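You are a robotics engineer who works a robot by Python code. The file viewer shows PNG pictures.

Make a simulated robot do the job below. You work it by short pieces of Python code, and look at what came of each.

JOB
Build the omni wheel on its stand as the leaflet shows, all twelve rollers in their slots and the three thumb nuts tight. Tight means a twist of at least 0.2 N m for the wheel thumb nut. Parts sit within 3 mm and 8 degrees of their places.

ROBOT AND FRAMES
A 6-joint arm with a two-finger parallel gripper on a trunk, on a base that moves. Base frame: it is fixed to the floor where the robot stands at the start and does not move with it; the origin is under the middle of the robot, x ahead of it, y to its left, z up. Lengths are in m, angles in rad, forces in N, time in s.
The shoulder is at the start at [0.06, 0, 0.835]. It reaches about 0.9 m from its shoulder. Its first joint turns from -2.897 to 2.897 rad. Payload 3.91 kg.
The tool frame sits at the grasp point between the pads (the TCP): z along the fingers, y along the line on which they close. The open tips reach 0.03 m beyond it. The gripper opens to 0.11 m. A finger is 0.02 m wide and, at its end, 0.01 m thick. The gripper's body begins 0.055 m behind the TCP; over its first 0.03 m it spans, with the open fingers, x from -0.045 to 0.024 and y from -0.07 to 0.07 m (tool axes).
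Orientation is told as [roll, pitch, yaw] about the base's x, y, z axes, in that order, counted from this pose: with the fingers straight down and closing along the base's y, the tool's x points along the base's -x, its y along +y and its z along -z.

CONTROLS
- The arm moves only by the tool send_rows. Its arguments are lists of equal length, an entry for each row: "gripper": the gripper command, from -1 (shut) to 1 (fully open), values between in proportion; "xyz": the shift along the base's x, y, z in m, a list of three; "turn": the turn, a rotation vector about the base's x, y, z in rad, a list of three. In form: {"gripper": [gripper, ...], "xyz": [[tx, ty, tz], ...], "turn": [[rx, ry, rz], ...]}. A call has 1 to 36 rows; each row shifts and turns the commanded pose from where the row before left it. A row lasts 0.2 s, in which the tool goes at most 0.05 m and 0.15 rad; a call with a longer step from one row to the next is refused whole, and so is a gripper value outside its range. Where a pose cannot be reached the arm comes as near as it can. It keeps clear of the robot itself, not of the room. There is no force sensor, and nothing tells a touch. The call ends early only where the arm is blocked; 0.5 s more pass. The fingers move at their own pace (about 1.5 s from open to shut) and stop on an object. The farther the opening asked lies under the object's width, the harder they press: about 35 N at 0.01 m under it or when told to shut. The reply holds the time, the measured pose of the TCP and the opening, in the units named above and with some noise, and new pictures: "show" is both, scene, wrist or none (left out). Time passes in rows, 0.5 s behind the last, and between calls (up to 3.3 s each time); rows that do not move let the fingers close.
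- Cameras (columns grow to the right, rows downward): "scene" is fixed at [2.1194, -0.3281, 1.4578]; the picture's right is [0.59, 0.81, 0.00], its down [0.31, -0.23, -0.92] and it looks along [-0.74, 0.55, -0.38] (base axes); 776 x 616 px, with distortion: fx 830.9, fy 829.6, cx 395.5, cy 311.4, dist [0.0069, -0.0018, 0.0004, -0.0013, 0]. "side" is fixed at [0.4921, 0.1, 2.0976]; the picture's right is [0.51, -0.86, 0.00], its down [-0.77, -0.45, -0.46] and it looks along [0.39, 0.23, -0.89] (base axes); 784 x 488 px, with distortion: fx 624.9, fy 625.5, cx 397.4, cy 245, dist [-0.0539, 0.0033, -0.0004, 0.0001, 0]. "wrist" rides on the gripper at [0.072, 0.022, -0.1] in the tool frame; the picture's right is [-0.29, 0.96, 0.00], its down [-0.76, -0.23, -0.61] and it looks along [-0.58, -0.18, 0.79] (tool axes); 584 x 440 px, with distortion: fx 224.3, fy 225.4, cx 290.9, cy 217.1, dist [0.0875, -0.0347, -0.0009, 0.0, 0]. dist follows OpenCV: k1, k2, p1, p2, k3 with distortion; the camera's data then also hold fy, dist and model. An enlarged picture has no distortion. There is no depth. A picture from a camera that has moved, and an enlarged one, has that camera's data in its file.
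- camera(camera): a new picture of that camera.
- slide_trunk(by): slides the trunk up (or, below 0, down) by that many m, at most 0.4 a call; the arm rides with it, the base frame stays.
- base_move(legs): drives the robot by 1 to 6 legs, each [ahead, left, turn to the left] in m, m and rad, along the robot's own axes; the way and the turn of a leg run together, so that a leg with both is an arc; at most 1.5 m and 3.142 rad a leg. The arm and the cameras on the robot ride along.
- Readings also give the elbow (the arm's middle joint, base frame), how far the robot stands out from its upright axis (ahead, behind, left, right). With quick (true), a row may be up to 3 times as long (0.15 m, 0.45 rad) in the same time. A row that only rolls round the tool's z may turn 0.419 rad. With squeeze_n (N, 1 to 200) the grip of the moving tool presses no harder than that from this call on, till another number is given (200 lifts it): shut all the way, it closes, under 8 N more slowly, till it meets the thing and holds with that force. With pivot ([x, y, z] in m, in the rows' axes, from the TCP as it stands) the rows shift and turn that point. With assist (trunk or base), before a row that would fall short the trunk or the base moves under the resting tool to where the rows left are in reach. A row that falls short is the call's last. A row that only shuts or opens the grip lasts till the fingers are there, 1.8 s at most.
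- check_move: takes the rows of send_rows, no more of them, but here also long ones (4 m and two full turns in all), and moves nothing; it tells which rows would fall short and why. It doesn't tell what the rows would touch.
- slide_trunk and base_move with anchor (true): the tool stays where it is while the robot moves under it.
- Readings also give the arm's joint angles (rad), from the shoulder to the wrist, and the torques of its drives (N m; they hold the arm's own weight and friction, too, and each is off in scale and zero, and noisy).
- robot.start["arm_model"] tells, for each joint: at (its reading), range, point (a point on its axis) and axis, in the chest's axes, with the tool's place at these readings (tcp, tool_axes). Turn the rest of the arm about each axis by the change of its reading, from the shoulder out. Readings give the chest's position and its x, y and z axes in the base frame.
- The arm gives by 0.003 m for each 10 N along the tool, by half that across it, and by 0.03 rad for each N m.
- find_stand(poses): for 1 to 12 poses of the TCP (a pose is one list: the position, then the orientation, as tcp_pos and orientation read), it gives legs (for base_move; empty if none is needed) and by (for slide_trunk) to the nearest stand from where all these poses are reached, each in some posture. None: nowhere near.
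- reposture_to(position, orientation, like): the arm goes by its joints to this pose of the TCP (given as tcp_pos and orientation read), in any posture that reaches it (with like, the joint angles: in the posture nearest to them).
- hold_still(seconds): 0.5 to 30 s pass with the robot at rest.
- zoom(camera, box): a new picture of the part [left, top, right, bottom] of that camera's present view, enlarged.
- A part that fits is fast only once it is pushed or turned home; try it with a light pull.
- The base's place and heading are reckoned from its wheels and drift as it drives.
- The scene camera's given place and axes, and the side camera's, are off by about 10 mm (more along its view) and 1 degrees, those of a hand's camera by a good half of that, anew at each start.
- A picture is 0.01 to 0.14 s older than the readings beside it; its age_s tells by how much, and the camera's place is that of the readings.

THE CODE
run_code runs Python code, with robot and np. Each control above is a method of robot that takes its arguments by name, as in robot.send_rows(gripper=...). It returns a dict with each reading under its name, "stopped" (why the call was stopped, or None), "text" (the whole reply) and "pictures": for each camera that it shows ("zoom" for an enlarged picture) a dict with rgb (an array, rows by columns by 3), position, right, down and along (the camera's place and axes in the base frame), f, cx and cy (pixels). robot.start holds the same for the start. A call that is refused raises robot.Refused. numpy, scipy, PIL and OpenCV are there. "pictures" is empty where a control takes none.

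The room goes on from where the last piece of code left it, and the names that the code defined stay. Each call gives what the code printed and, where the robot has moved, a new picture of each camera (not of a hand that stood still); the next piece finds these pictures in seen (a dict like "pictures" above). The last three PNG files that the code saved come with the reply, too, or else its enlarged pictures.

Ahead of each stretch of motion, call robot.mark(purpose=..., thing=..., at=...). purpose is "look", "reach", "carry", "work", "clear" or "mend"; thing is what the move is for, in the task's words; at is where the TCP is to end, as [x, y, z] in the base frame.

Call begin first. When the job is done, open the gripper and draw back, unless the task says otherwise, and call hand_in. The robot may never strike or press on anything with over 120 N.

Request:
begin()

```text
The code runs in /workdir/runs/start0.
time_s: 0.0
tcp_pos: [0.1408, 0.3358, 1.0765]
orientation: [-0.002, -0.001, 0.0]
grip_width: 0.1101
joint angles: [-1.333, 0.129, 0.0, 1.108, 0.0, 1.902, 1.333]
joint torques: [-0.19, -8.75, 0.82, -8.25, -0.02, -0.01, 0.12]
elbow: [0.0636, 0.0165, 1.2003]
trunk travel left (down, up): [-0.275, 0.315]
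robot x, y, heading: [0.0001, 0.0014, 0.002]
stands out: [0.296, 0.296, 0.406, 0.296]
chest position: [-0.0007, 0.0009, 0.835]
chest axes: [[1.0, 0.0, 0.0001], [0.0, 1.0, -0.001], [-0.0001, 0.001, 1.0]]
at 0 s; pictures: scene, wrist, side
```

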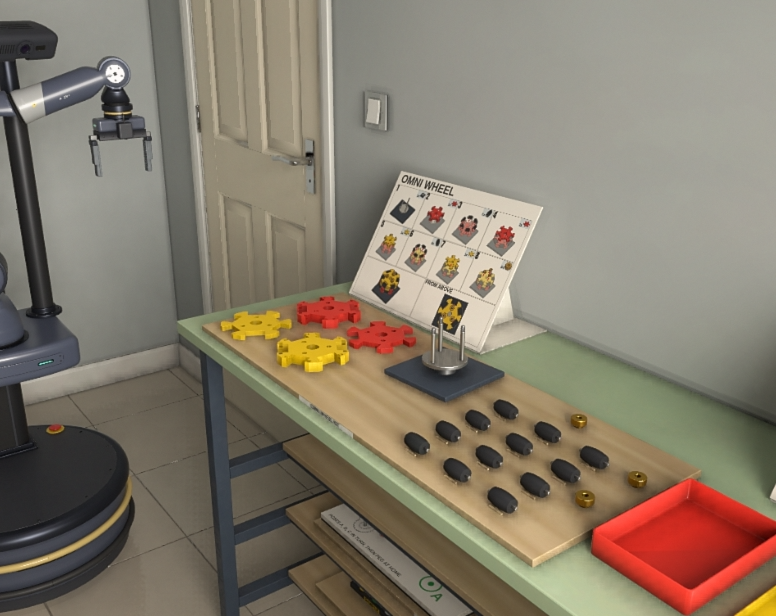

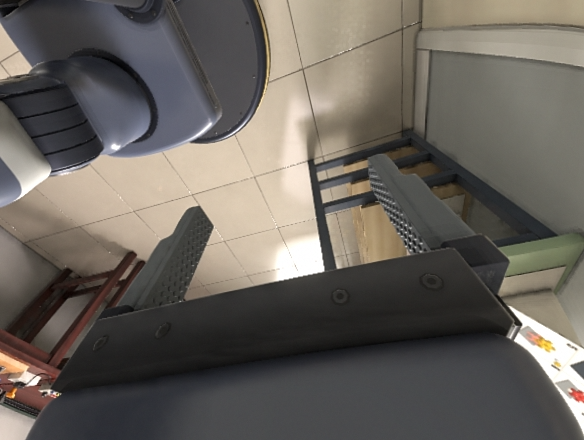

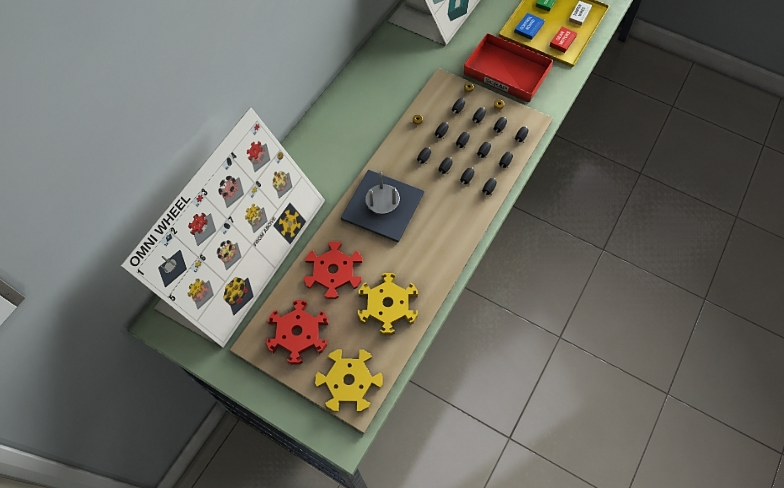

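```python
from PIL import Image
print({k:(v if k!='pictures' else None) for k,v in robot.start.items()})
def sv(p,name):
    Image.fromarray(p['rgb']).save(name)
r=robot.zoom(camera='scene',box=[345,165,555,355]); z1=r['pictures']['zoom']; print({k:v for k,v in z1.items() if k!='rgb'}, z1['rgb'].shape)
sv(z1,'a.png')
r=robot.zoom(camera='side',box=[115,100,335,350]); z2=r['pictures']['zoom']; sv(z2,'b.png')
```

```text
{'stopped': None, 'text': 'time_s: 0.0\ntcp_pos: [0.1408, 0.3358, 1.0765]\norientation: [-0.002, -0.001, 0.0]\ngrip_width: 0.1101\njoint angles: [-1.333, 0.129, 0.0, 1.108, 0.0, 1.902, 1.333]\njoint torques: [-0.19, -8.75, 0.82, -8.25, -0.02, -0.01, 0.12]\nelbow: [0.0636, 0.0165, 1.2003]\ntrunk travel left (down, up): [-0.275, 0.315]\nrobot x, y, heading: [0.0001, 0.0014, 0.002]\nstands out: [0.296, 0.296, 0.406, 0.296]\nchest position: [-0.0007, 0.0009, 0.835]\nchest axes: [[1.0, 0.0, 0.0001], [0.0, 1.0, -0.001], [-0.0001, 0.001, 1.0]]', 'time_s': 0.0, 'tcp_pos': [0.1408, 0.3358, 1.0765], 'orientation': [-0.002, -0.001, 0.0], 'grip_width': 0.1101, 'joint angles': [-1.333, 0.129, 0.0, 1.108, 0.0, 1.902, 1.333], 'joint torques': [-0.19, -8.75, 0.82, -8.25, -0.02, -0.01, 0.12], 'elbow': [0.0636, 0.0165, 1.2003], 'trunk travel left (down, up)': [-0.275, 0.315], 'robot x, y, heading': [0.0001, 0.0014, 0.002], 'stands out': [0.296, 0.296, 0.406, 0.296], 'chest position': [-0.0007, 0.0009, 0.835], 'chest axes': [[1.0, 0.0, 0.0001], [0.0, 1.0, -0.001], [-0.0001, 0.001, 1.0]], 'pictures': None, 'arm_model': {'at': [-1.33308, 0.1295, 0.0, 1.10898, 0.0, 1.90311, 1.33291], 'range': [[-2.86234, 2.86234], [-1.46608, 2.05949], [0.0, 0.0], [0.03491, 2.6529], [-2.86234, 2.86234], [-2.00713, 2.00713], [-3.00197, 3.00197]], 'point': [[0.0601, -0.0007, -0.1655], [0.0601, -0.0008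, 0.0002], [0.0635, 0.0128, 0.1084], [0.0642, 0.0156, 0.365], [0.0905, 0.1239, 0.3718], [0.1414, 0.3337, 0.4465], [0.1414, 0.3338, 0.3765]], 'axis': [[-0.0001, 0.001, -1.0], [-0.9719, 0.2355, 0.0004], [0.0, 0.0, 0.0], [-0.9719, 0.2355, 0.0004], [0.2227, 0.9184, 0.3271], [-0.9719, 0.2355, 0.0004], [-0.0001, 0.001, -1.0]], 'slides': [False, False, False, False, False, False, False], 'tcp': [0.1413, 0.3339, 0.2415], 'tool_axes': [[-1.0, 0.0, 0.0001], [0.0, 1.0, 0.001], [-0.0001, 0.001, -1.0]]}}
{'position': array([ 2.1194, -0.3281,  1.4578]), 'right': array([0.5931, 0.8051, 0.    ]), 'down': array([ 0.3084, -0.2272, -0.9237]), 'along': array([-0.7437,  0.5479, -0.3831]), 'f': 2687.5, 'cx': 211.3, 'cy': 474.4, 'age_s': 0.05} (616, 776, 3)
at 0 s; pictures: a.png, b.png
```

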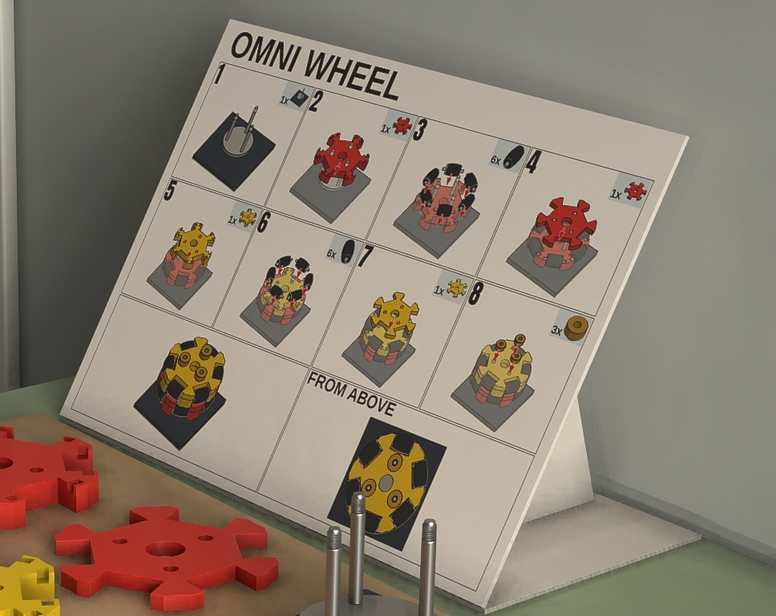

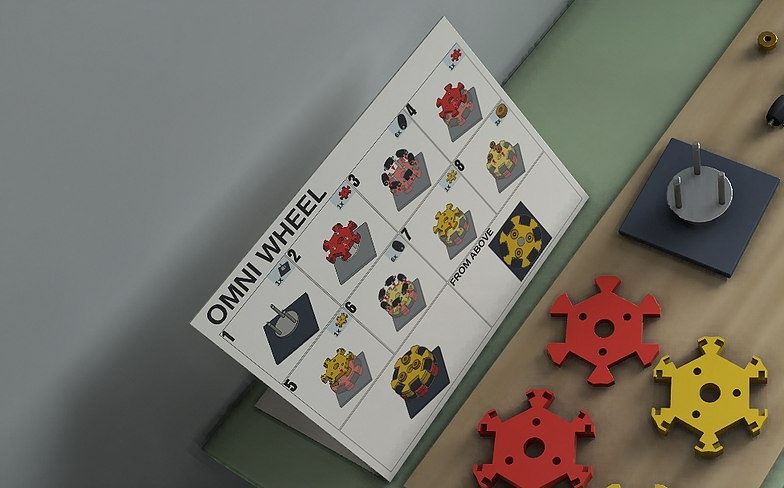

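```python
def zm(cam,box,name=None):
    r=robot.zoom(camera=cam,box=list(box)); z=r['pictures']['zoom']
    if name: sv(z,name)
    return z
zm('scene',[380,178,470,250],'a.png');
zm('scene',[450,188,540,260],'b.png');
zm('scene',[365,218,455,290],'c.png');
```

```text
at 0 s; pictures: a.png, b.png, c.png
```

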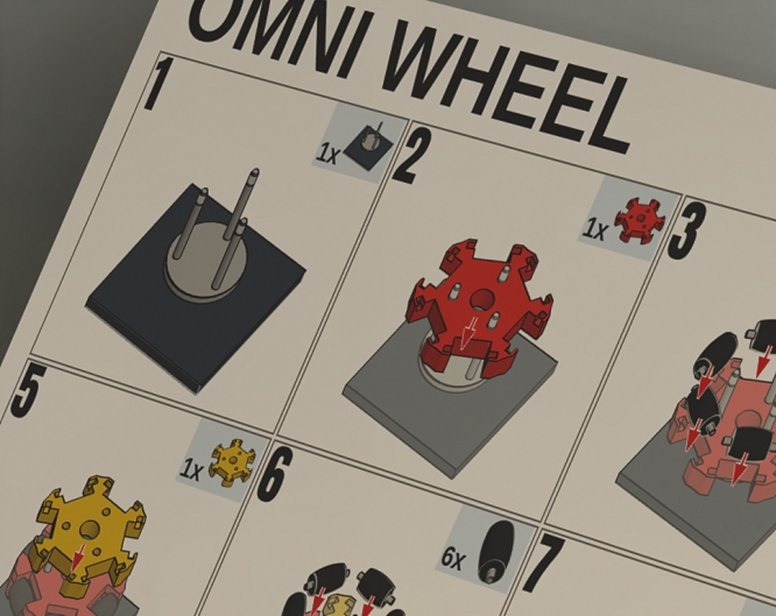

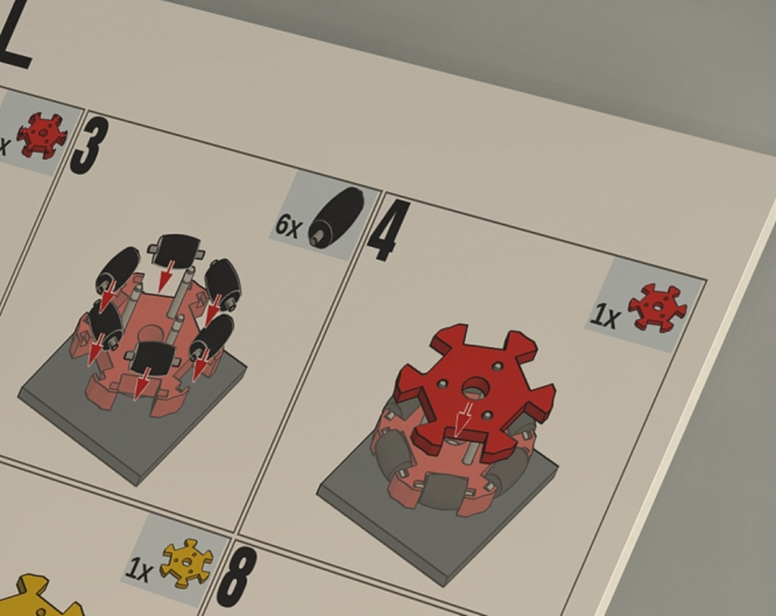

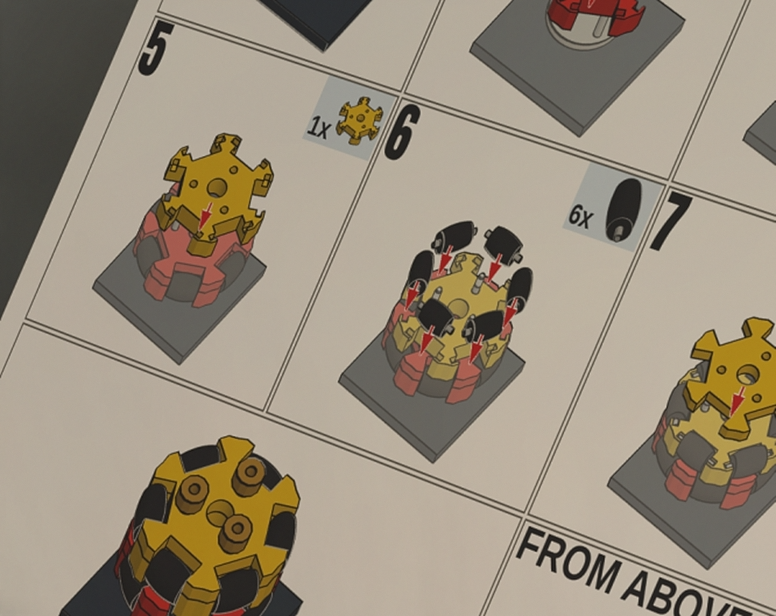

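```python
zm('scene',[432,236,522,308],'a.png');
zm('scene',[360,255,480,345],'b.png');
zm('side',[250,225,430,420],'c.png');
```

```text
at 0 s; pictures: a.png, b.png, c.png
```

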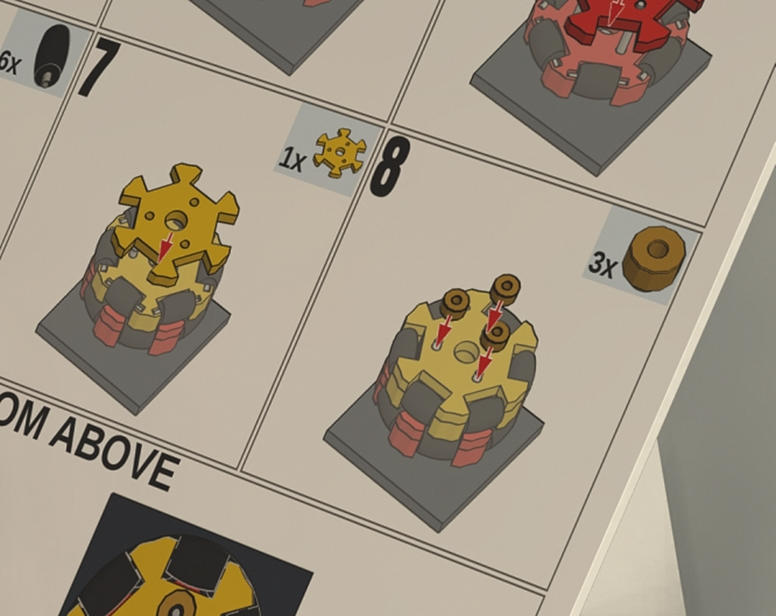

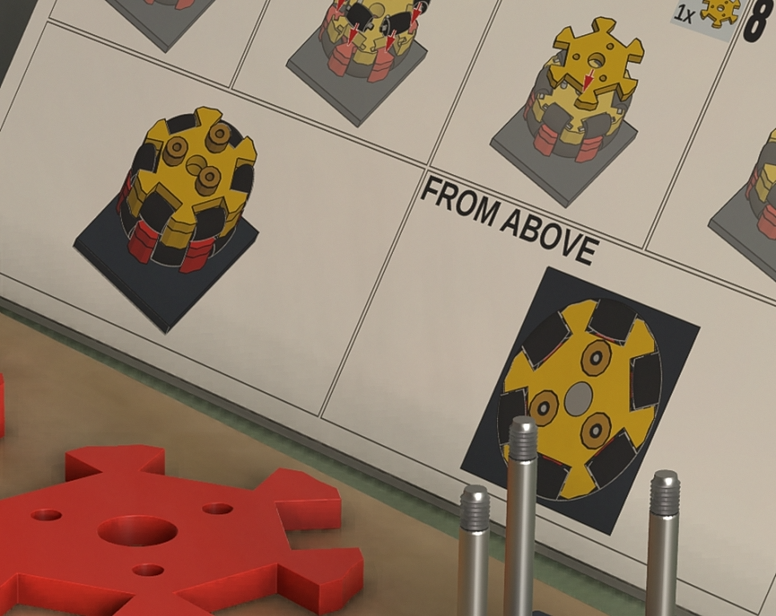

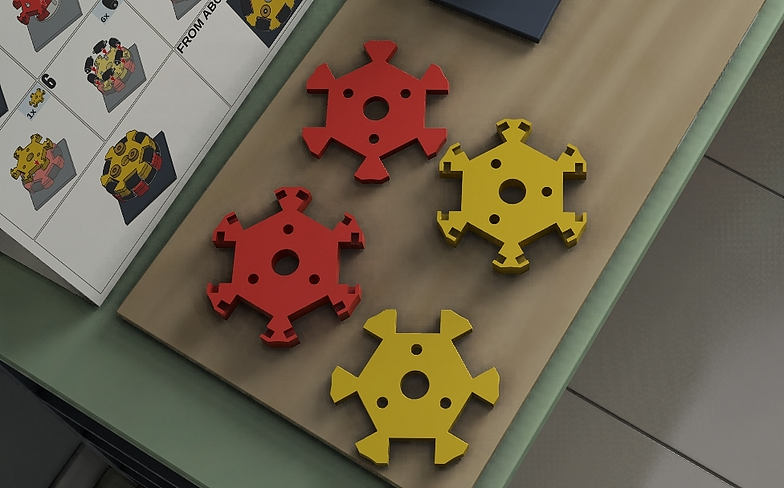

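```python
zm('scene',[210,275,370,402],'a.png');
zm('scene',[375,300,515,411],'b.png');
zm('scene',[395,385,575,528],'c.png');
```

```text
at 0 s; pictures: a.png, b.png, c.png
```

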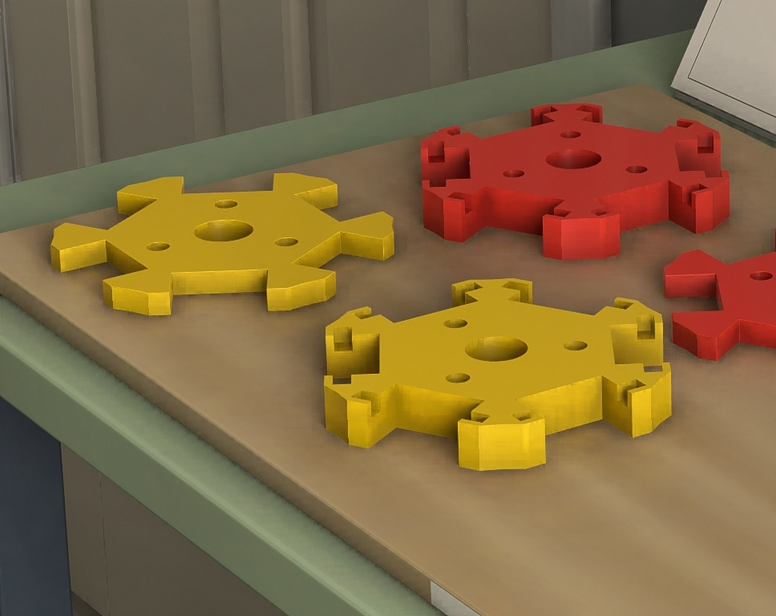

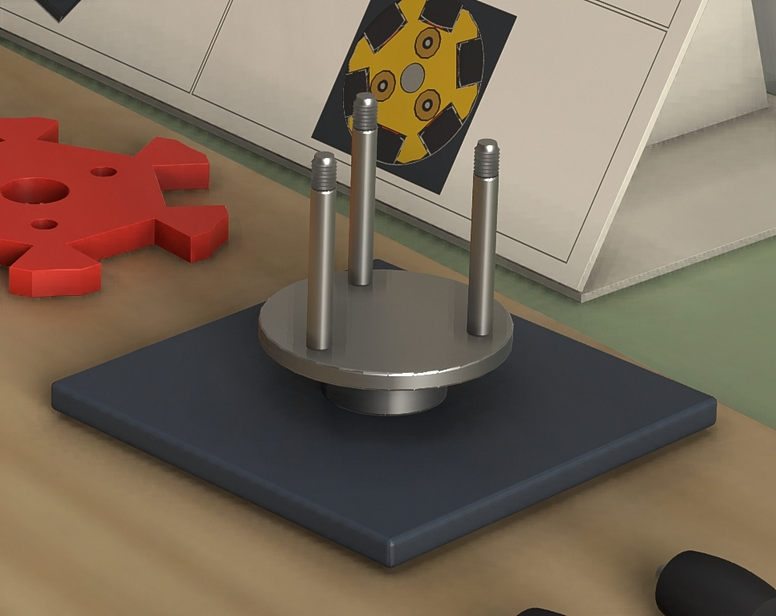

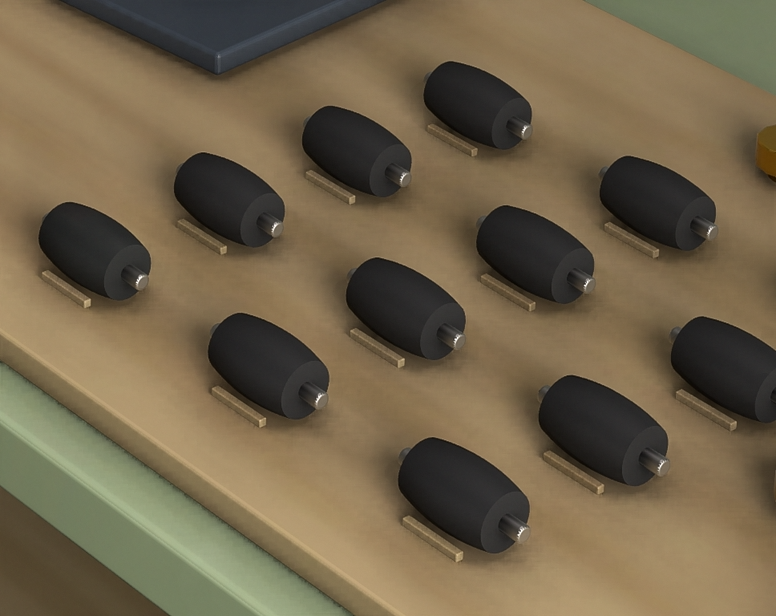

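```python
zm('side',[390,75,560,205],'a.png');
zm('side',[325,160,455,245],'b.png');
zm('scene',[540,400,670,520],'c.png');
```

```text
at 0 s; pictures: a.png, b.png, c.png
```

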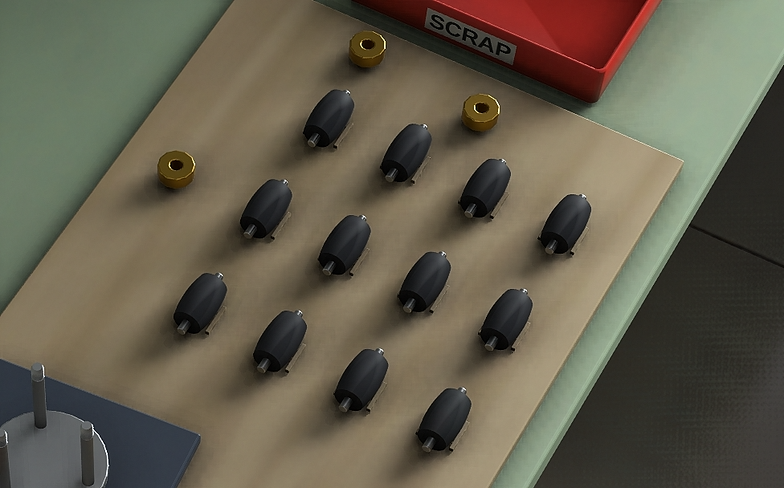

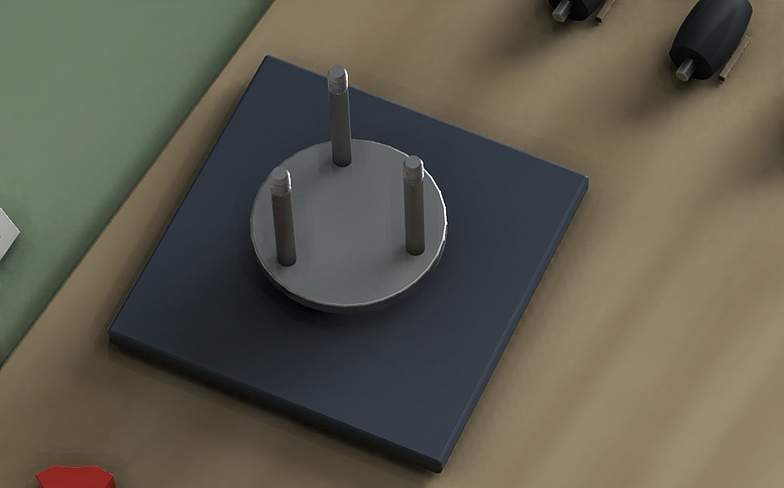

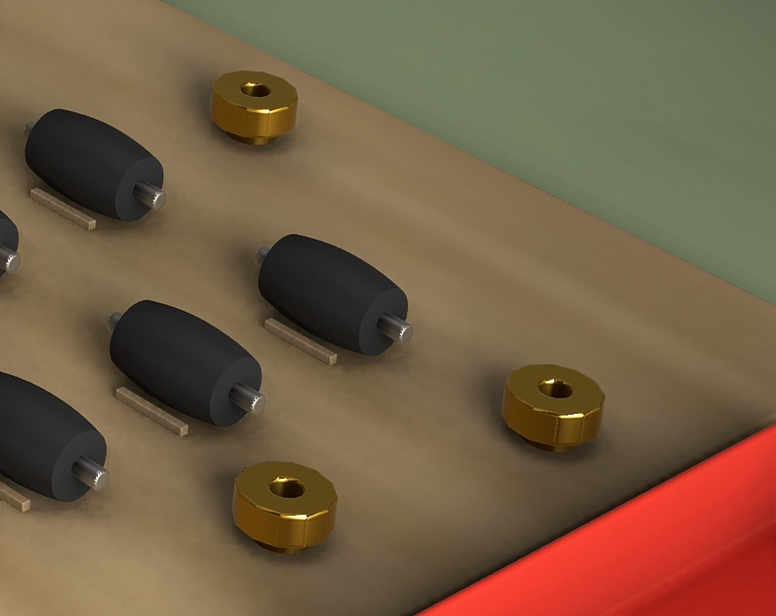

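```python
import cv2
P=robot.start['pictures']
for k in P: print(k,{a:b for a,b in P[k].items() if a!='rgb'})
def ray(p,u,v):
    fx=p['f']; fy=p.get('fy',fx)
    if 'dist' in p and p['dist'] is not None:
        K=np.array([[fx,0,p['cx']],[0,fy,p['cy']],[0,0,1.]])
        x,y=cv2.undistortPoints(np.array([[[u,v]]],float),K,np.array(p['dist'],float)).ravel()
    else:
        x,y=(u-p['cx'])/fx,(v-p['cy'])/fy
    d=x*np.array(p['right'])+y*np.array(p['down'])+np.array(p['along'])
    return np.array(p['position'],float),d/np.linalg.norm(d)
def proj(p,X):
    X=np.atleast_2d(X)-np.array(p['position'])
    z=X@np.array(p['along']); x=X@np.array(p['right'])/z; y=X@np.array(p['down'])/z
    if 'dist' in p and p['dist'] is not None:
        k1,k2,p1,p2,k3=p['dist']; r2=x*x+y*y; s=1+k1*r2+k2*r2**2+k3*r2**3
        x,y=x*s+2*p1*x*y+p2*(r2+2*x*x), y*s+p1*(r2+2*y*y)+2*p2*x*y
    return np.c_[p['f']*x+p['cx'],p.get('fy',p['f'])*y+p['cy']]
def tri(rays):
    A=np.zeros((3,3));b=np.zeros(3)
    for o,d in rays:
        M=np.eye(3)-np.outer(d,d);A+=M;b+=M@o
    X=np.linalg.solve(A,b)
    return X,[np.linalg.norm(np.cross(X-o,d)) for o,d in rays]
def onz(p,u,v,z):
    o,d=ray(p,u,v); return o+d*(z-o[2])/d[2]
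Z={}
Z['sc_pl']=zm('scene',[210,275,370,402]);Z['sc_st']=zm('scene',[375,300,515,411]);Z['sc_ro']=zm('scene',[395,385,575,528]);Z['sc_nu']=zm('scene',[540,400,670,520])
Z['si_pl']=zm('side',[250,225,430,420]);Z['si_st']=zm('side',[325,160,455,245]);Z['si_ro']=zm('side',[390,75,560,205])
pairs={
'studA':(('sc_st',365,95),('si_st',281,172)),
'studB':(('sc_st',323,154),('si_st',413,160)),
'studC':(('sc_st',487,142),('si_st',337,70)),
'st_c1':(('sc_st',391,541),('si_st',587,177)),
'st_c2':(('sc_st',53,383),('si_st',441,461)),
'st_c3':(('sc_st',715,398),('si_st',267,56)),
'ycov':(('sc_pl',223,230),('si_pl',415,384)),
'rslot':(('sc_pl',573,158),('si_pl',285,262)),
'yslot':(('sc_pl',496,348),('si_pl',512,191)),
'rcov':(('sc_st',34,190),('si_pl',376,108)),
'nut1':(('sc_nu',255,90),('si_ro',176,164)),
'nut2':(('sc_nu',555,389),('si_ro',367,44)),
'nut3':(('sc_nu',287,487),('si_ro',481,107)),
}
for k,(a,b) in pairs.items():
    X,e=tri([ray(Z[a[0]],*a[1:]),ray(Z[b[0]],*b[1:])]);print(k,X.round(4),np.round(e,4))
```

```text
scene {'position': array([ 2.1194, -0.3281,  1.4578]), 'right': array([0.5931, 0.8051, 0.    ]), 'down': array([ 0.3084, -0.2272, -0.9237]), 'along': array([-0.7437,  0.5479, -0.3831]), 'f': 830.9, 'cx': 395.5, 'cy': 311.4, 'fy': 829.6, 'dist': array([ 0.0069, -0.0018,  0.0004, -0.0013,  0.    ]), 'model': 'radial', 'age_s': 0.05}
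wrist {'position': array([0.0685, 0.3586, 1.1761]), 'right': array([ 0.2902,  0.957 , -0.002 ]), 'down': array([ 0.7599, -0.2291,  0.6083]), 'along': array([ 0.5818, -0.178 , -0.7937]), 'f': 224.3, 'cx': 290.9, 'cy': 217.1, 'fy': 225.4, 'dist': array([ 0.0875, -0.0347, -0.0009,  0.    ,  0.    ]), 'model': 'radial', 'age_s': 0.021}
side {'position': array([0.4921, 0.1   , 2.0976]), 'right': array([ 0.5099, -0.8602,  0.    ]), 'down': array([-0.766 , -0.4541, -0.455 ]), 'along': array([ 0.3914,  0.232 , -0.8905]), 'f': 624.9, 'cx': 397.4, 'cy': 245.0, 'fy': 625.5, 'dist': array([-0.0539,  0.0033, -0.0004,  0.0001,  0.    ]), 'model': 'radial', 'age_s': 0.086}
studA [1.1022 0.5272 0.9012] [0.0076 0.0076]
studB [1.1328 0.4854 0.9025] [0.0074 0.0074]
studC [1.1536 0.533  0.9018] [0.0076 0.0076]
st_c1 [1.2111 0.4484 0.815 ] [0.0059 0.0059]
st_c2 [1.0651 0.4324 0.813 ] [0.0067 0.0067]
st_c3 [1.1943 0.5955 0.8124] [0.0075 0.0075]
ycov [0.734  0.3562 0.8056] [0.0073 0.0073]
rslot [0.7644 0.5082 0.812 ] [0.0088 0.0088]
yslot [0.9205 0.374  0.8172] [0.0067 0.0067]
rcov [0.9291 0.5235 0.8072] [0.0082 0.0082]
nut1 [1.3889 0.5682 0.8202] [0.0067 0.0067]
nut2 [1.5481 0.5053 0.8238] [0.0051 0.0051]
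nut3 [1.5379 0.4113 0.8256] [0.0042 0.0042]
at 0 s; pictures: 020_zoom.png, 021_zoom.png, 022_zoom.png
```

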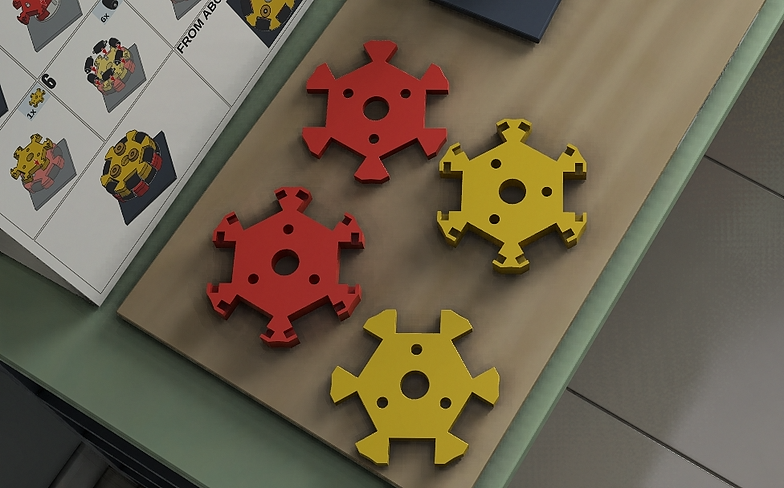

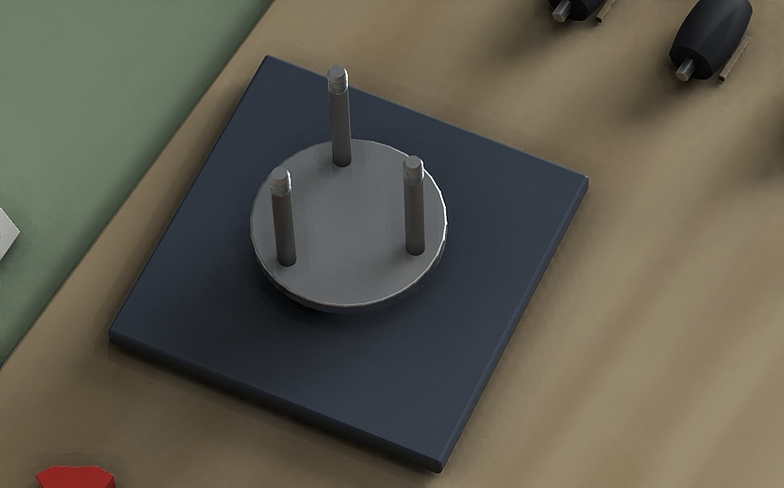

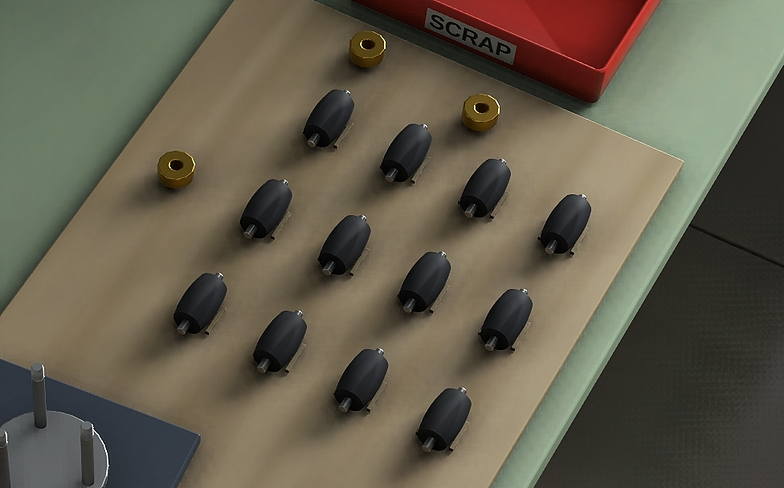

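```python
def zc(cam,u,v,k=6,name=None):
    W,H={'scene':(776,616),'side':(784,488),'wrist':(584,440)}[cam]
    w,h=W/k/2,H/k/2
    u=min(max(u,w),W-w); v=min(max(v,h),H-h)
    return zm(cam,[int(round(u-w)),int(round(v-h)),int(round(u-w))+int(round(2*w)),int(round(v-h))+int(round(2*h))],name)
Z['si_rs']=zc('side',297,331,6,'a.png')
Z['si_ys']=zc('side',388,302,6,'b.png')
Z['sc_rs']=zc('scene',328,311,6,'c.png')
Z['si_rc']=zc('side',333,269,6)
Z['si_yc']=zc('side',349,380,6)
Z['sc_ys']=zc('scene',313,351,6)
Z['sc_rc']=zc('scene',381,337,6)
Z['sc_yc']=zc('scene',256,324,6)
for k in Z: print(k,Z[k]['f'],Z[k]['cx'],Z[k]['cy'])
```

```text
sc_pl 4021.7 897.9 176.3
sc_st 4599.2 113.6 63.4
sc_ro 3575.1 2.5 -317.2
sc_nu 4257.4 -686.1 -454.6
si_pl 1555.3 536.0 49.8
si_st 3588.4 434.6 488.3
si_ro 2329.0 100.6 637.3
si_rs 3709.9 988.2 -265.3
si_ys 3731.4 445.2 -93.6
sc_rs 4956.9 793.2 307.3
si_rc 3729.0 774.3 103.4
si_yc 3717.1 678.8 -558.8
sc_ys 4960.8 883.0 67.9
sc_rc 4956.9 477.0 151.9
sc_yc 4956.9 1222.0 229.6
at 0 s; pictures: a.png, b.png, c.png
```

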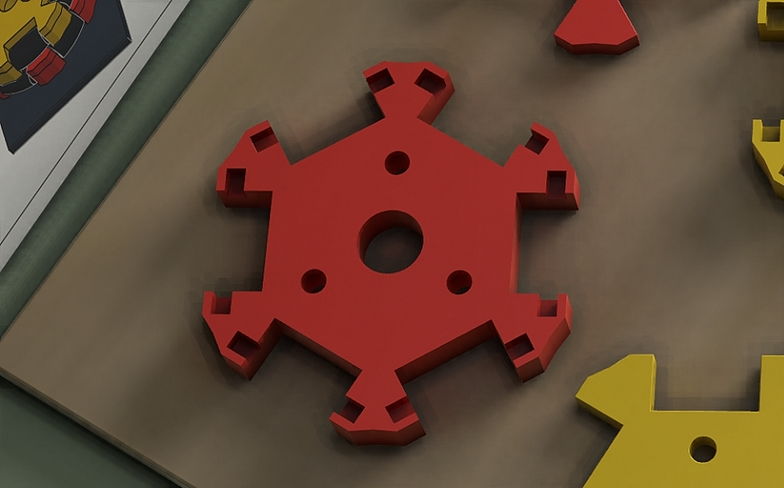

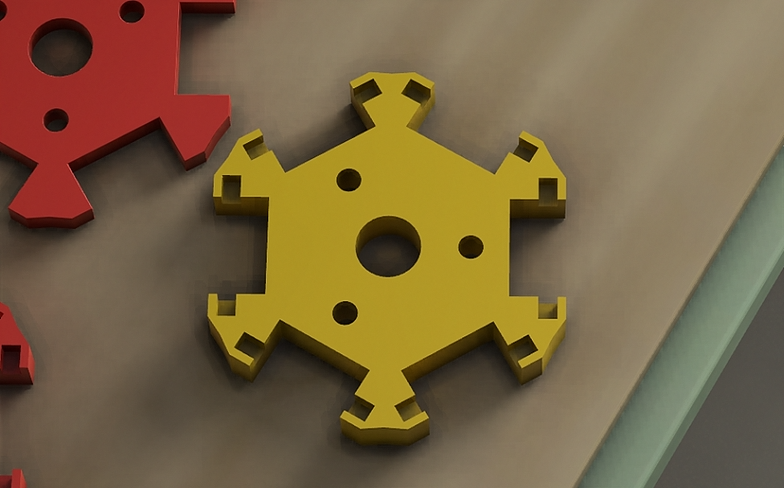

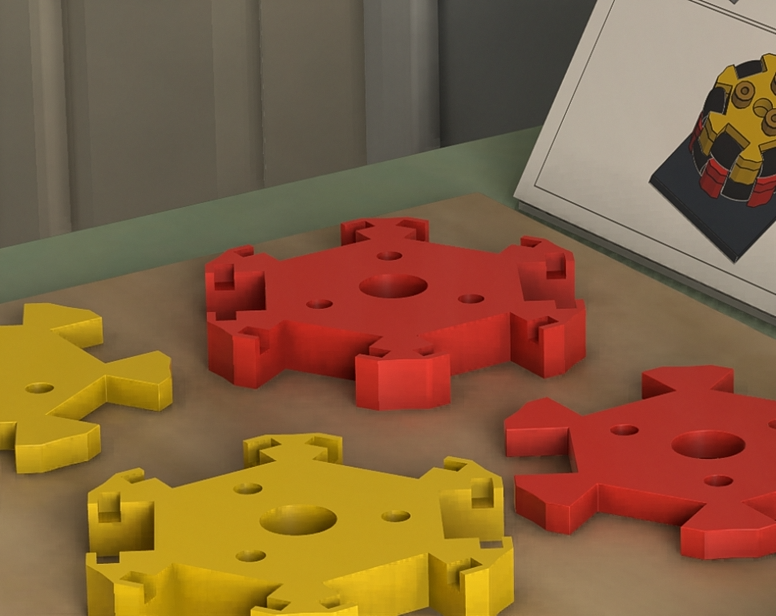

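```python
Z['sc_g0']=zc('scene',120,135,6,'a.png')
Z['wr_g0']=zm('wrist',[140,120,460,360],'b.png')
zm('scene',[0,0,300,420],'c.png');
```

```text
at 0 s; pictures: a.png, b.png, c.png
```

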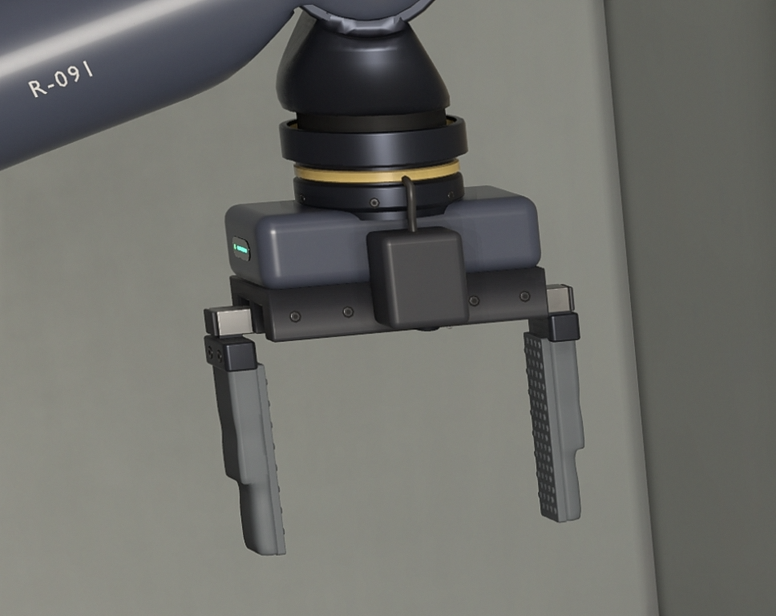

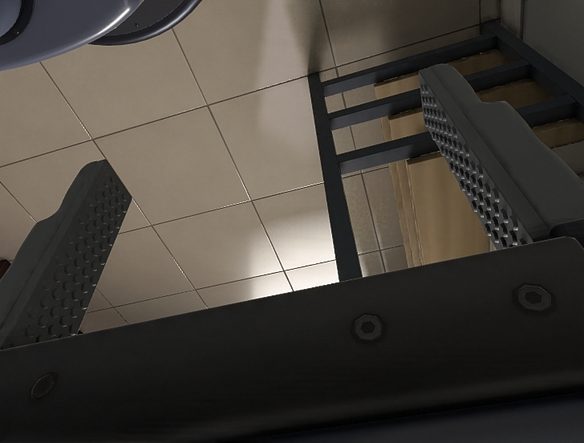

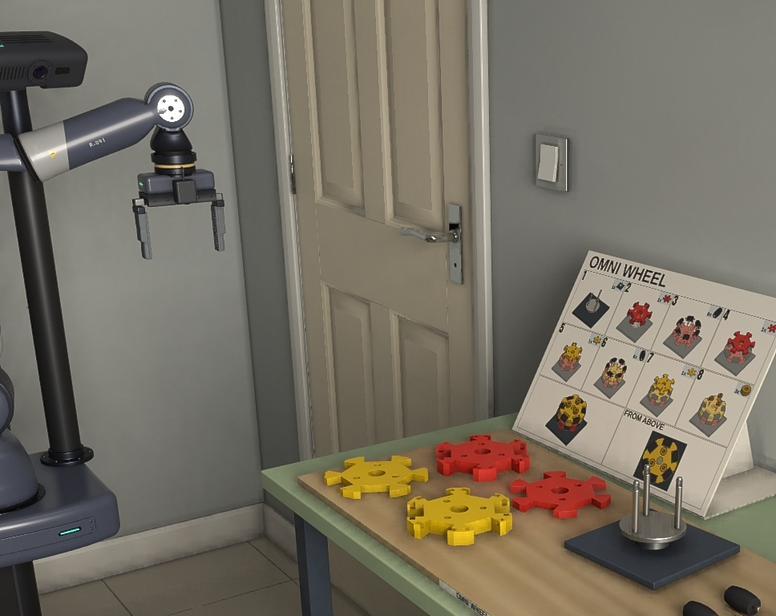

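```python
def rectify(p,c,z,half=0.08,res=0.0002,ang=0.0,projf=None):
    n=int(round(2*half/res))
    g=(np.arange(n)-(n-1)/2)*res
    A,B=np.meshgrid(g,-g)
    ca,sa=np.cos(ang),np.sin(ang)
    X=np.c_[c[0]+ca*A.ravel()-sa*B.ravel(),c[1]+sa*A.ravel()+ca*B.ravel(),np.full(n*n,z)]
    uv=(projf or proj)(p,X).astype(np.float32)
    return cv2.remap(p['rgb'],uv[:,0].reshape(n,n),uv[:,1].reshape(n,n),cv2.INTER_CUBIC)
c=onz(Z['si_ys'],388,246,0.8172); h=onz(Z['si_ys'],471,247,0.8172); a=np.arctan2(*(h-c)[[1,0]]);print(c,a,np.linalg.norm(h-c))
Image.fromarray(rectify(Z['si_ys'],c,0.8172,ang=a)).save('a.png')
c=onz(Z['si_pl'],415,384,0.8056); h=onz(Z['si_pl'],417,349,0.8056); a=np.arctan2(*(h-c)[[1,0]]);print(c,a,np.linalg.norm(h-c))
Image.fromarray(rectify(Z['si_yc'],c,0.8056,ang=a)).save('b.png')
for k,uv in {'tbl1':(350,475),'tbl2':(470,278),'tbl3':(632,2),'tbl4':(127,332)}.items(): print(k,onz(P['side'],*uv,0.785).round(3))
for k,uv in {'tbl1':(178,322),'tbl2':(400,483),'tbl3':(575,612)}.items(): print(k,onz(P['scene'],*uv,0.785).round(3))
for k,uv in {'lf1':(224,347),'lf2':(325,203)}.items(): print(k,onz(P['side'],*uv,0.79).round(3))
print(tri([ray(P['side'],122,265),ray(P['scene'],402,171)]),tri([ray(P['side'],252,107),ray(P['scene'],544,207)]))
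```

```text
[0.92334072 0.38009119 0.8172    ] -1.0486375622832345 0.030562162100269855
[0.73674678 0.36322692 0.8056    ] 0.5140410714384946 0.03008734965581123
tbl1 [0.577 0.26  0.785]
tbl2 [1.081 0.255 0.785]
tbl3 [2.131 0.253 0.785]
tbl4 [0.575 0.849 0.785]
tbl1 [0.595 0.242 0.785]
tbl2 [1.326 0.264 0.785]
tbl3 [1.647 0.272 0.785]
lf1 [0.659 0.639 0.79 ]
lf2 [1.076 0.651 0.79 ]
(array([0.64867388, 0.78655012, 1.04177673]), [np.float64(0.012586598777653737), np.float64(0.012586598777654152)]) (array([1.07136728, 0.79851734, 1.04923846]), [np.float64(0.009715999912613541), np.float64(0.009715999912613654)])
at 0 s; pictures: a.png, b.png
```

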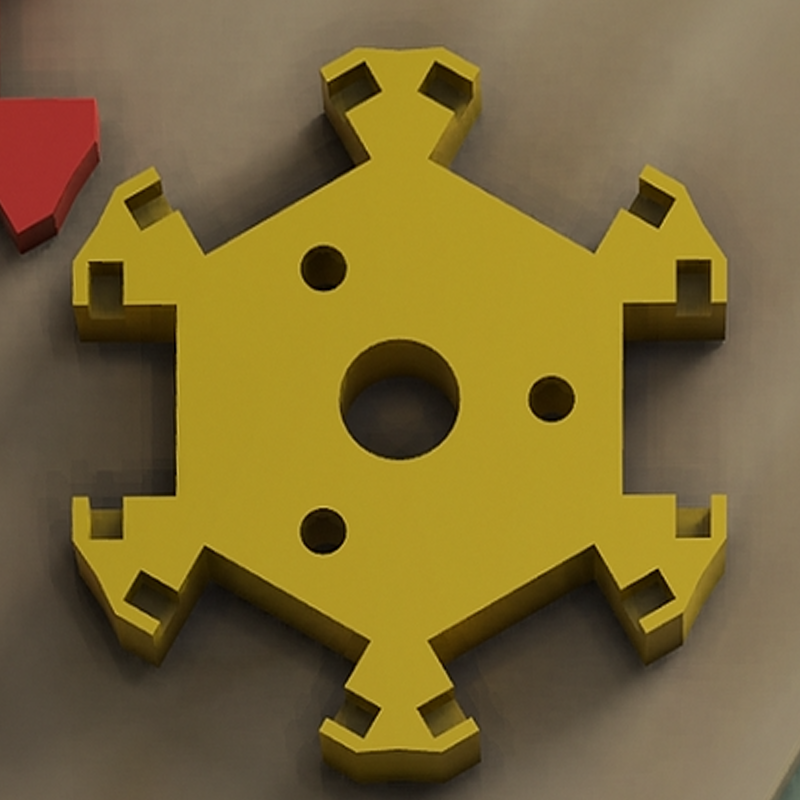

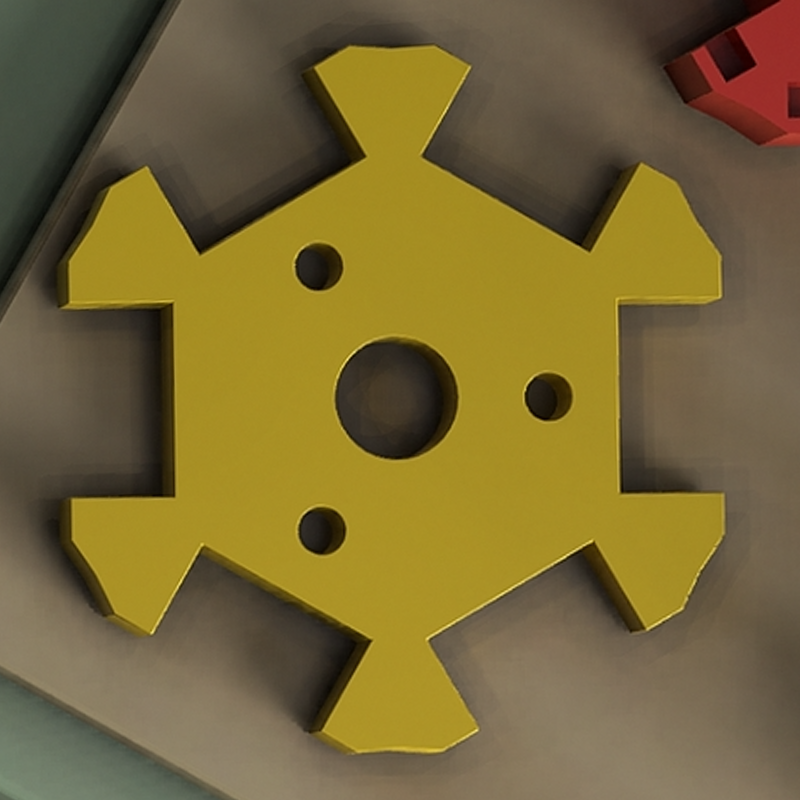

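```python
lib=r'''
import numpy as np, cv2
from scipy.spatial.transform import Rotation as Ro
from scipy.optimize import least_squares
from scipy.ndimage import map_coordinates, gaussian_filter1d
from PIL import Image
def Rz(a): return np.array([[np.cos(a),-np.sin(a),0],[np.sin(a),np.cos(a),0],[0,0,1.]])
def camR(p):
    M=np.array([p['right'],p['down'],p['along']],float).T
    U,_,Vt=np.linalg.svd(M); return U@Vt
def corr(p,c):
    # c: dp (camera axes), dr (camera axes)
    R=camR(p); R2=R@Ro.from_rotvec(c[3:6]).as_matrix()
    q=dict(p); q['position']=np.array(p['position'])+R@np.array(c[:3]); q['right'],q['down'],q['along']=R2.T
    return q
def edge_meas(p,X,T,w=5,minG=4.0,pol=None):
    img=p['rgb'].astype(np.float32); H,W=img.shape[:2]
    u=proj(p,X); t=proj(p,X+T*1e-4)-u; t/=np.linalg.norm(t,axis=1)[:,None]+1e-12
    n=np.c_[-t[:,1],t[:,0]]
    s=np.arange(-w-2,w+2.01,0.5)
    prof=np.zeros((len(X),len(s),3))
    for o in (-1.5,-0.75,0,0.75,1.5):
        pts=u[:,None,:]+n[:,None,:]*s[None,:,None]+t[:,None,:]*o
        for c in range(3): prof[:,:,c]+=map_coordinates(img[:,:,c],[pts[...,1],pts[...,0]],order=1,mode='nearest')/5
    gv=gaussian_filter1d(prof,1.5,axis=1,order=1)*2
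    g=np.linalg.norm(gv,axis=2)
    gw=g*np.exp(-0.5*(s/(w*0.9))**2)
    ismax=np.zeros_like(g,bool); ismax[:,1:-1]=(g[:,1:-1]>=g[:,:-2])&(g[:,1:-1]>g[:,2:])
    gw=np.where(ismax&(np.abs(s)<=w),gw,0)
    i=np.clip(gw.argmax(1),1,len(s)-2); r=np.arange(len(X))
    a,b,c=g[r,i-1],g[r,i],g[r,i+1]; d=0.5*(a-c)/np.minimum(a-2*b+c,-1e-9)
    off=s[i]+np.clip(d,-1,1)*0.5
    ok=(gw.max(1)>0)&(b>minG)&(u[:,0]>w+3)&(u[:,0]<W-w-4)&(u[:,1]>w+3)&(u[:,1]<H-w-4)
    ok&=((X-np.array(p['position']))@np.array(p['along'])>0.01)
    return u+n*off[:,None],n,ok
def seg(a,b,n,trim=0.12):
    a=np.array(a,float);b=np.array(b,float);s=np.linspace(trim,1-trim,n)[:,None]
    t=(b-a)/np.linalg.norm(b-a); return a+(b-a)*s,np.tile(t,(n,1))
def circ(c,r,n,a0=0,a1=2*np.pi):
    a=np.linspace(a0,a1,n,endpoint=False)+(a1-a0)/n/2
    return np.array(c,float)+r*np.c_[np.cos(a),np.sin(a),0*a],np.c_[-np.sin(a),np.cos(a),0*a]
def plate_pts(S,slotted,red):
    # plate frame: hole 0 on +x, top face z=0; material lies to the left of the tangent
    Xs=[];Ts=[]
    a,w,o,s0,s1,sl=S['ap'],S['nw'],S['out'],S['s0'],S['s1'],S['sl']
    for k in range(6):
        R=Rz(k*np.pi/3+(np.pi/6 if red else 0))
        L=[((a,-w,0),(a,w,0),10)]
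        if slotted:
            L+=[((a,w,0),(s0,w,0),3),((s0,-w,0),(a,-w,0),3),((s0,w,0),(s0,sl,0),2),((s0,sl,0),(s1,sl,0),2),((s1,sl,0),(s1,w,0),2),
                ((s0,-sl,0),(s0,-w,0),2),((s1,-sl,0),(s0,-sl,0),2),((s1,-w,0),(s1,-sl,0),2)]
        else: L+=[((a,w,0),(o,w,0),6),((o,-w,0),(a,-w,0),6)]
        L+=[((o,w,0),(o,sl,0),2),((o,-sl,0),(o,-w,0),2)]
        for A,B,n in L:
            X,T=seg(A,B,n,0.3 if n==2 else 0.15 if n>3 else 0.25);Xs.append(X@R.T);Ts.append(T@R.T)
    X,T=circ((0,0,0),S['rc'],24);Xs.append(X);Ts.append(-T)
    for k in range(3):
        X,T=circ(Rz(k*2*np.pi/3)@[S['bc'],0,0],S['rh'],12);Xs.append(X);Ts.append(-T)
    return np.vstack(Xs),np.vstack(Ts)
def draw(p,X,col=(0,255,255),img=None,rad=1):
    if img is None: img=p['rgb'].copy()
    for u in proj(p,X):
        if np.all(np.abs(u)<5000): cv2.circle(img,(int(round(u[0]*16)),int(round(u[1]*16))),int(rad*16),col,-1,cv2.LINE_AA,4)
    return img
'''
exec(lib)
# rough point bundle first
pts={
'studA':(('sc_st',365,95),('si_st',281,172)),'studB':(('sc_st',323,154),('si_st',413,160)),'studC':(('sc_st',487,142),('si_st',337,70)),
'c1':(('sc_st',391,541),('si_st',587,177)),'c2':(('sc_st',53,383),('si_st',441,461)),'c3':(('sc_st',715,398),('si_st',267,56)),
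'yc':(('sc_pl',223,230),('si_pl',415,384)),'rs':(('sc_pl',573,158),('si_pl',285,262)),'ys':(('sc_pl',496,348),('si_pl',512,191)),'rc':(('sc_st',34,190),('si_pl',376,108)),
'n1':(('sc_nu',255,90),('si_ro',176,164)),'n2':(('sc_nu',555,389),('si_ro',367,44)),'n3':(('sc_nu',287,487),('si_ro',481,107)),
'yc0':(('sc_pl',287,242),('si_pl',417,349)),'rs0':(('sc_pl',636,169),('si_pl',289,229)),'ys0':(('sc_pl',457,378),('si_pl',547,191)),'rc0':(('sc_st',103,172),('si_pl',348,93)),
}
def camof(k): return 0 if k.startswith('sc') else 1
names=list(pts)
def res(x):
    C=x[:12].reshape(2,6);X=dict(zip(names,x[12:].reshape(-1,3)));r=[]
    for k,obs in pts.items():
        for o in obs: r+=list((proj(corr(Z[o[0]],C[camof(o[0])]),X[k])[0]-o[1:])/1.0)
    for c in C: r+=list(c[:3]/[0.007,0.007,0.014])+list(c[3:]/0.012)
    for g in (['studA','studB','studC'],['c1','c2','c3'],['yc','rc','yc0','rc0'],['rs','ys','rs0','ys0'],['n1','n2','n3']):
        z=np.array([X[k][2] for k in g]); r+=list((z-z.mean())/0.0002)
    return np.array(r)
x0=np.r_[np.zeros(12),np.concatenate([tri([ray(Z[o[0]],*o[1:]) for o in pts[k]])[0] for k in names])]
s=least_squares(res,x0,x_scale=0.01)
print(s.cost,s.x[:12].reshape(2,6).round(4)); 
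X0=dict(zip(names,s.x[12:].reshape(-1,3)))
for k in X0: print(k,X0[k].round(4))
print(np.round(s.fun[:4*len(names)].reshape(-1,4),1))
C0=s.x[:12].reshape(2,6)
```

```text
6.154378138386913 [[ 0.0012 -0.0005  0.0006  0.0235  0.0122 -0.007 ]
 [ 0.0007  0.001  -0.0004  0.0091 -0.0127  0.0035]]
studA [1.0968 0.5464 0.9283]
studB [1.1269 0.5049 0.9284]
studC [1.148  0.5523 0.9283]
c1 [1.2048 0.4697 0.8398]
c2 [1.0593 0.4533 0.8399]
c3 [1.189  0.6161 0.8398]
yc [0.7316 0.3766 0.8378]
rs [0.7623 0.5271 0.8459]
ys [0.9157 0.3947 0.8459]
rc [0.9248 0.5435 0.8378]
n1 [1.3831 0.5894 0.8439]
n2 [1.5423 0.5272 0.8439]
n3 [1.5314 0.4335 0.844 ]
yc0 [0.7578 0.3917 0.8378]
rs0 [0.7887 0.5417 0.8459]
ys0 [0.931  0.3684 0.8459]
rc0 [0.925  0.5734 0.8378]
[[-0.2  0.3 -0.2 -0.2]
 [ 0.4  0.   0.2  0.6]
 [-0.  -0.4  0.2 -0.1]
 [-0.5  0.2 -0.4 -0.8]
 [ 0.2  0.2 -0.   0.3]
 [-0.4  0.1 -0.2 -0.5]
 [ 0.2  0.1  0.1  0.3]
 [ 0.1 -0.1  0.1  0.1]
 [ 0.1  0.1  0.   0.2]
 [ 0.1  0.4 -0.2  0.4]
 [ 0.2 -0.3  0.4  0.5]
 [ 0.1 -0.1  0.2  0.1]
 [-0.   0.2 -0.3  0.1]
 [-0.2 -0.3 -0.  -0.5]
 [-0.1 -0.  -0.1 -0.2]
 [ 0.2  0.   0.2  0.3]
 [ 0.1 -0.3  0.3  0.1]]
at 0 s; pictures: none, as the robot has not moved
```

```python
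tcp0=np.array([0.1408,0.3358,1.0765])
tips=np.array([tcp0+[sx*0.01,sy*0.055,-0.03] for sy in(-1,1) for sx in (1,-1)])
print(proj(Z['sc_g0'],tips)); print(proj(corr(Z['sc_g0'],C0[0]),tips))
im=Z['sc_g0']['rgb']
a=cv2.resize(im[440:580,200:340],None,fx=4,fy=4,interpolation=cv2.INTER_CUBIC); b=cv2.resize(im[410:550,490:630],None,fx=4,fy=4,interpolation=cv2.INTER_CUBIC)
Image.fromarray(np.hstack([a,b])).save('a.png')
w=Z['wr_g0']
img=draw(w,tips,rad=1.5); Image.fromarray(cv2.resize(img,None,fx=2,fy=2,interpolation=cv2.INTER_CUBIC)).save('b.png')
```

```text
[[313.13044576 430.95390349]
 [296.2364378  422.42473234]
 [582.49749881 397.17370411]
 [564.13165492 389.14517482]]
[[254.87188256 536.10422434]
 [238.05455559 527.4461824 ]
 [525.9149234  504.90719755]
 [507.62573347 496.74146364]]
at 0 s; pictures: a.png, b.png
```

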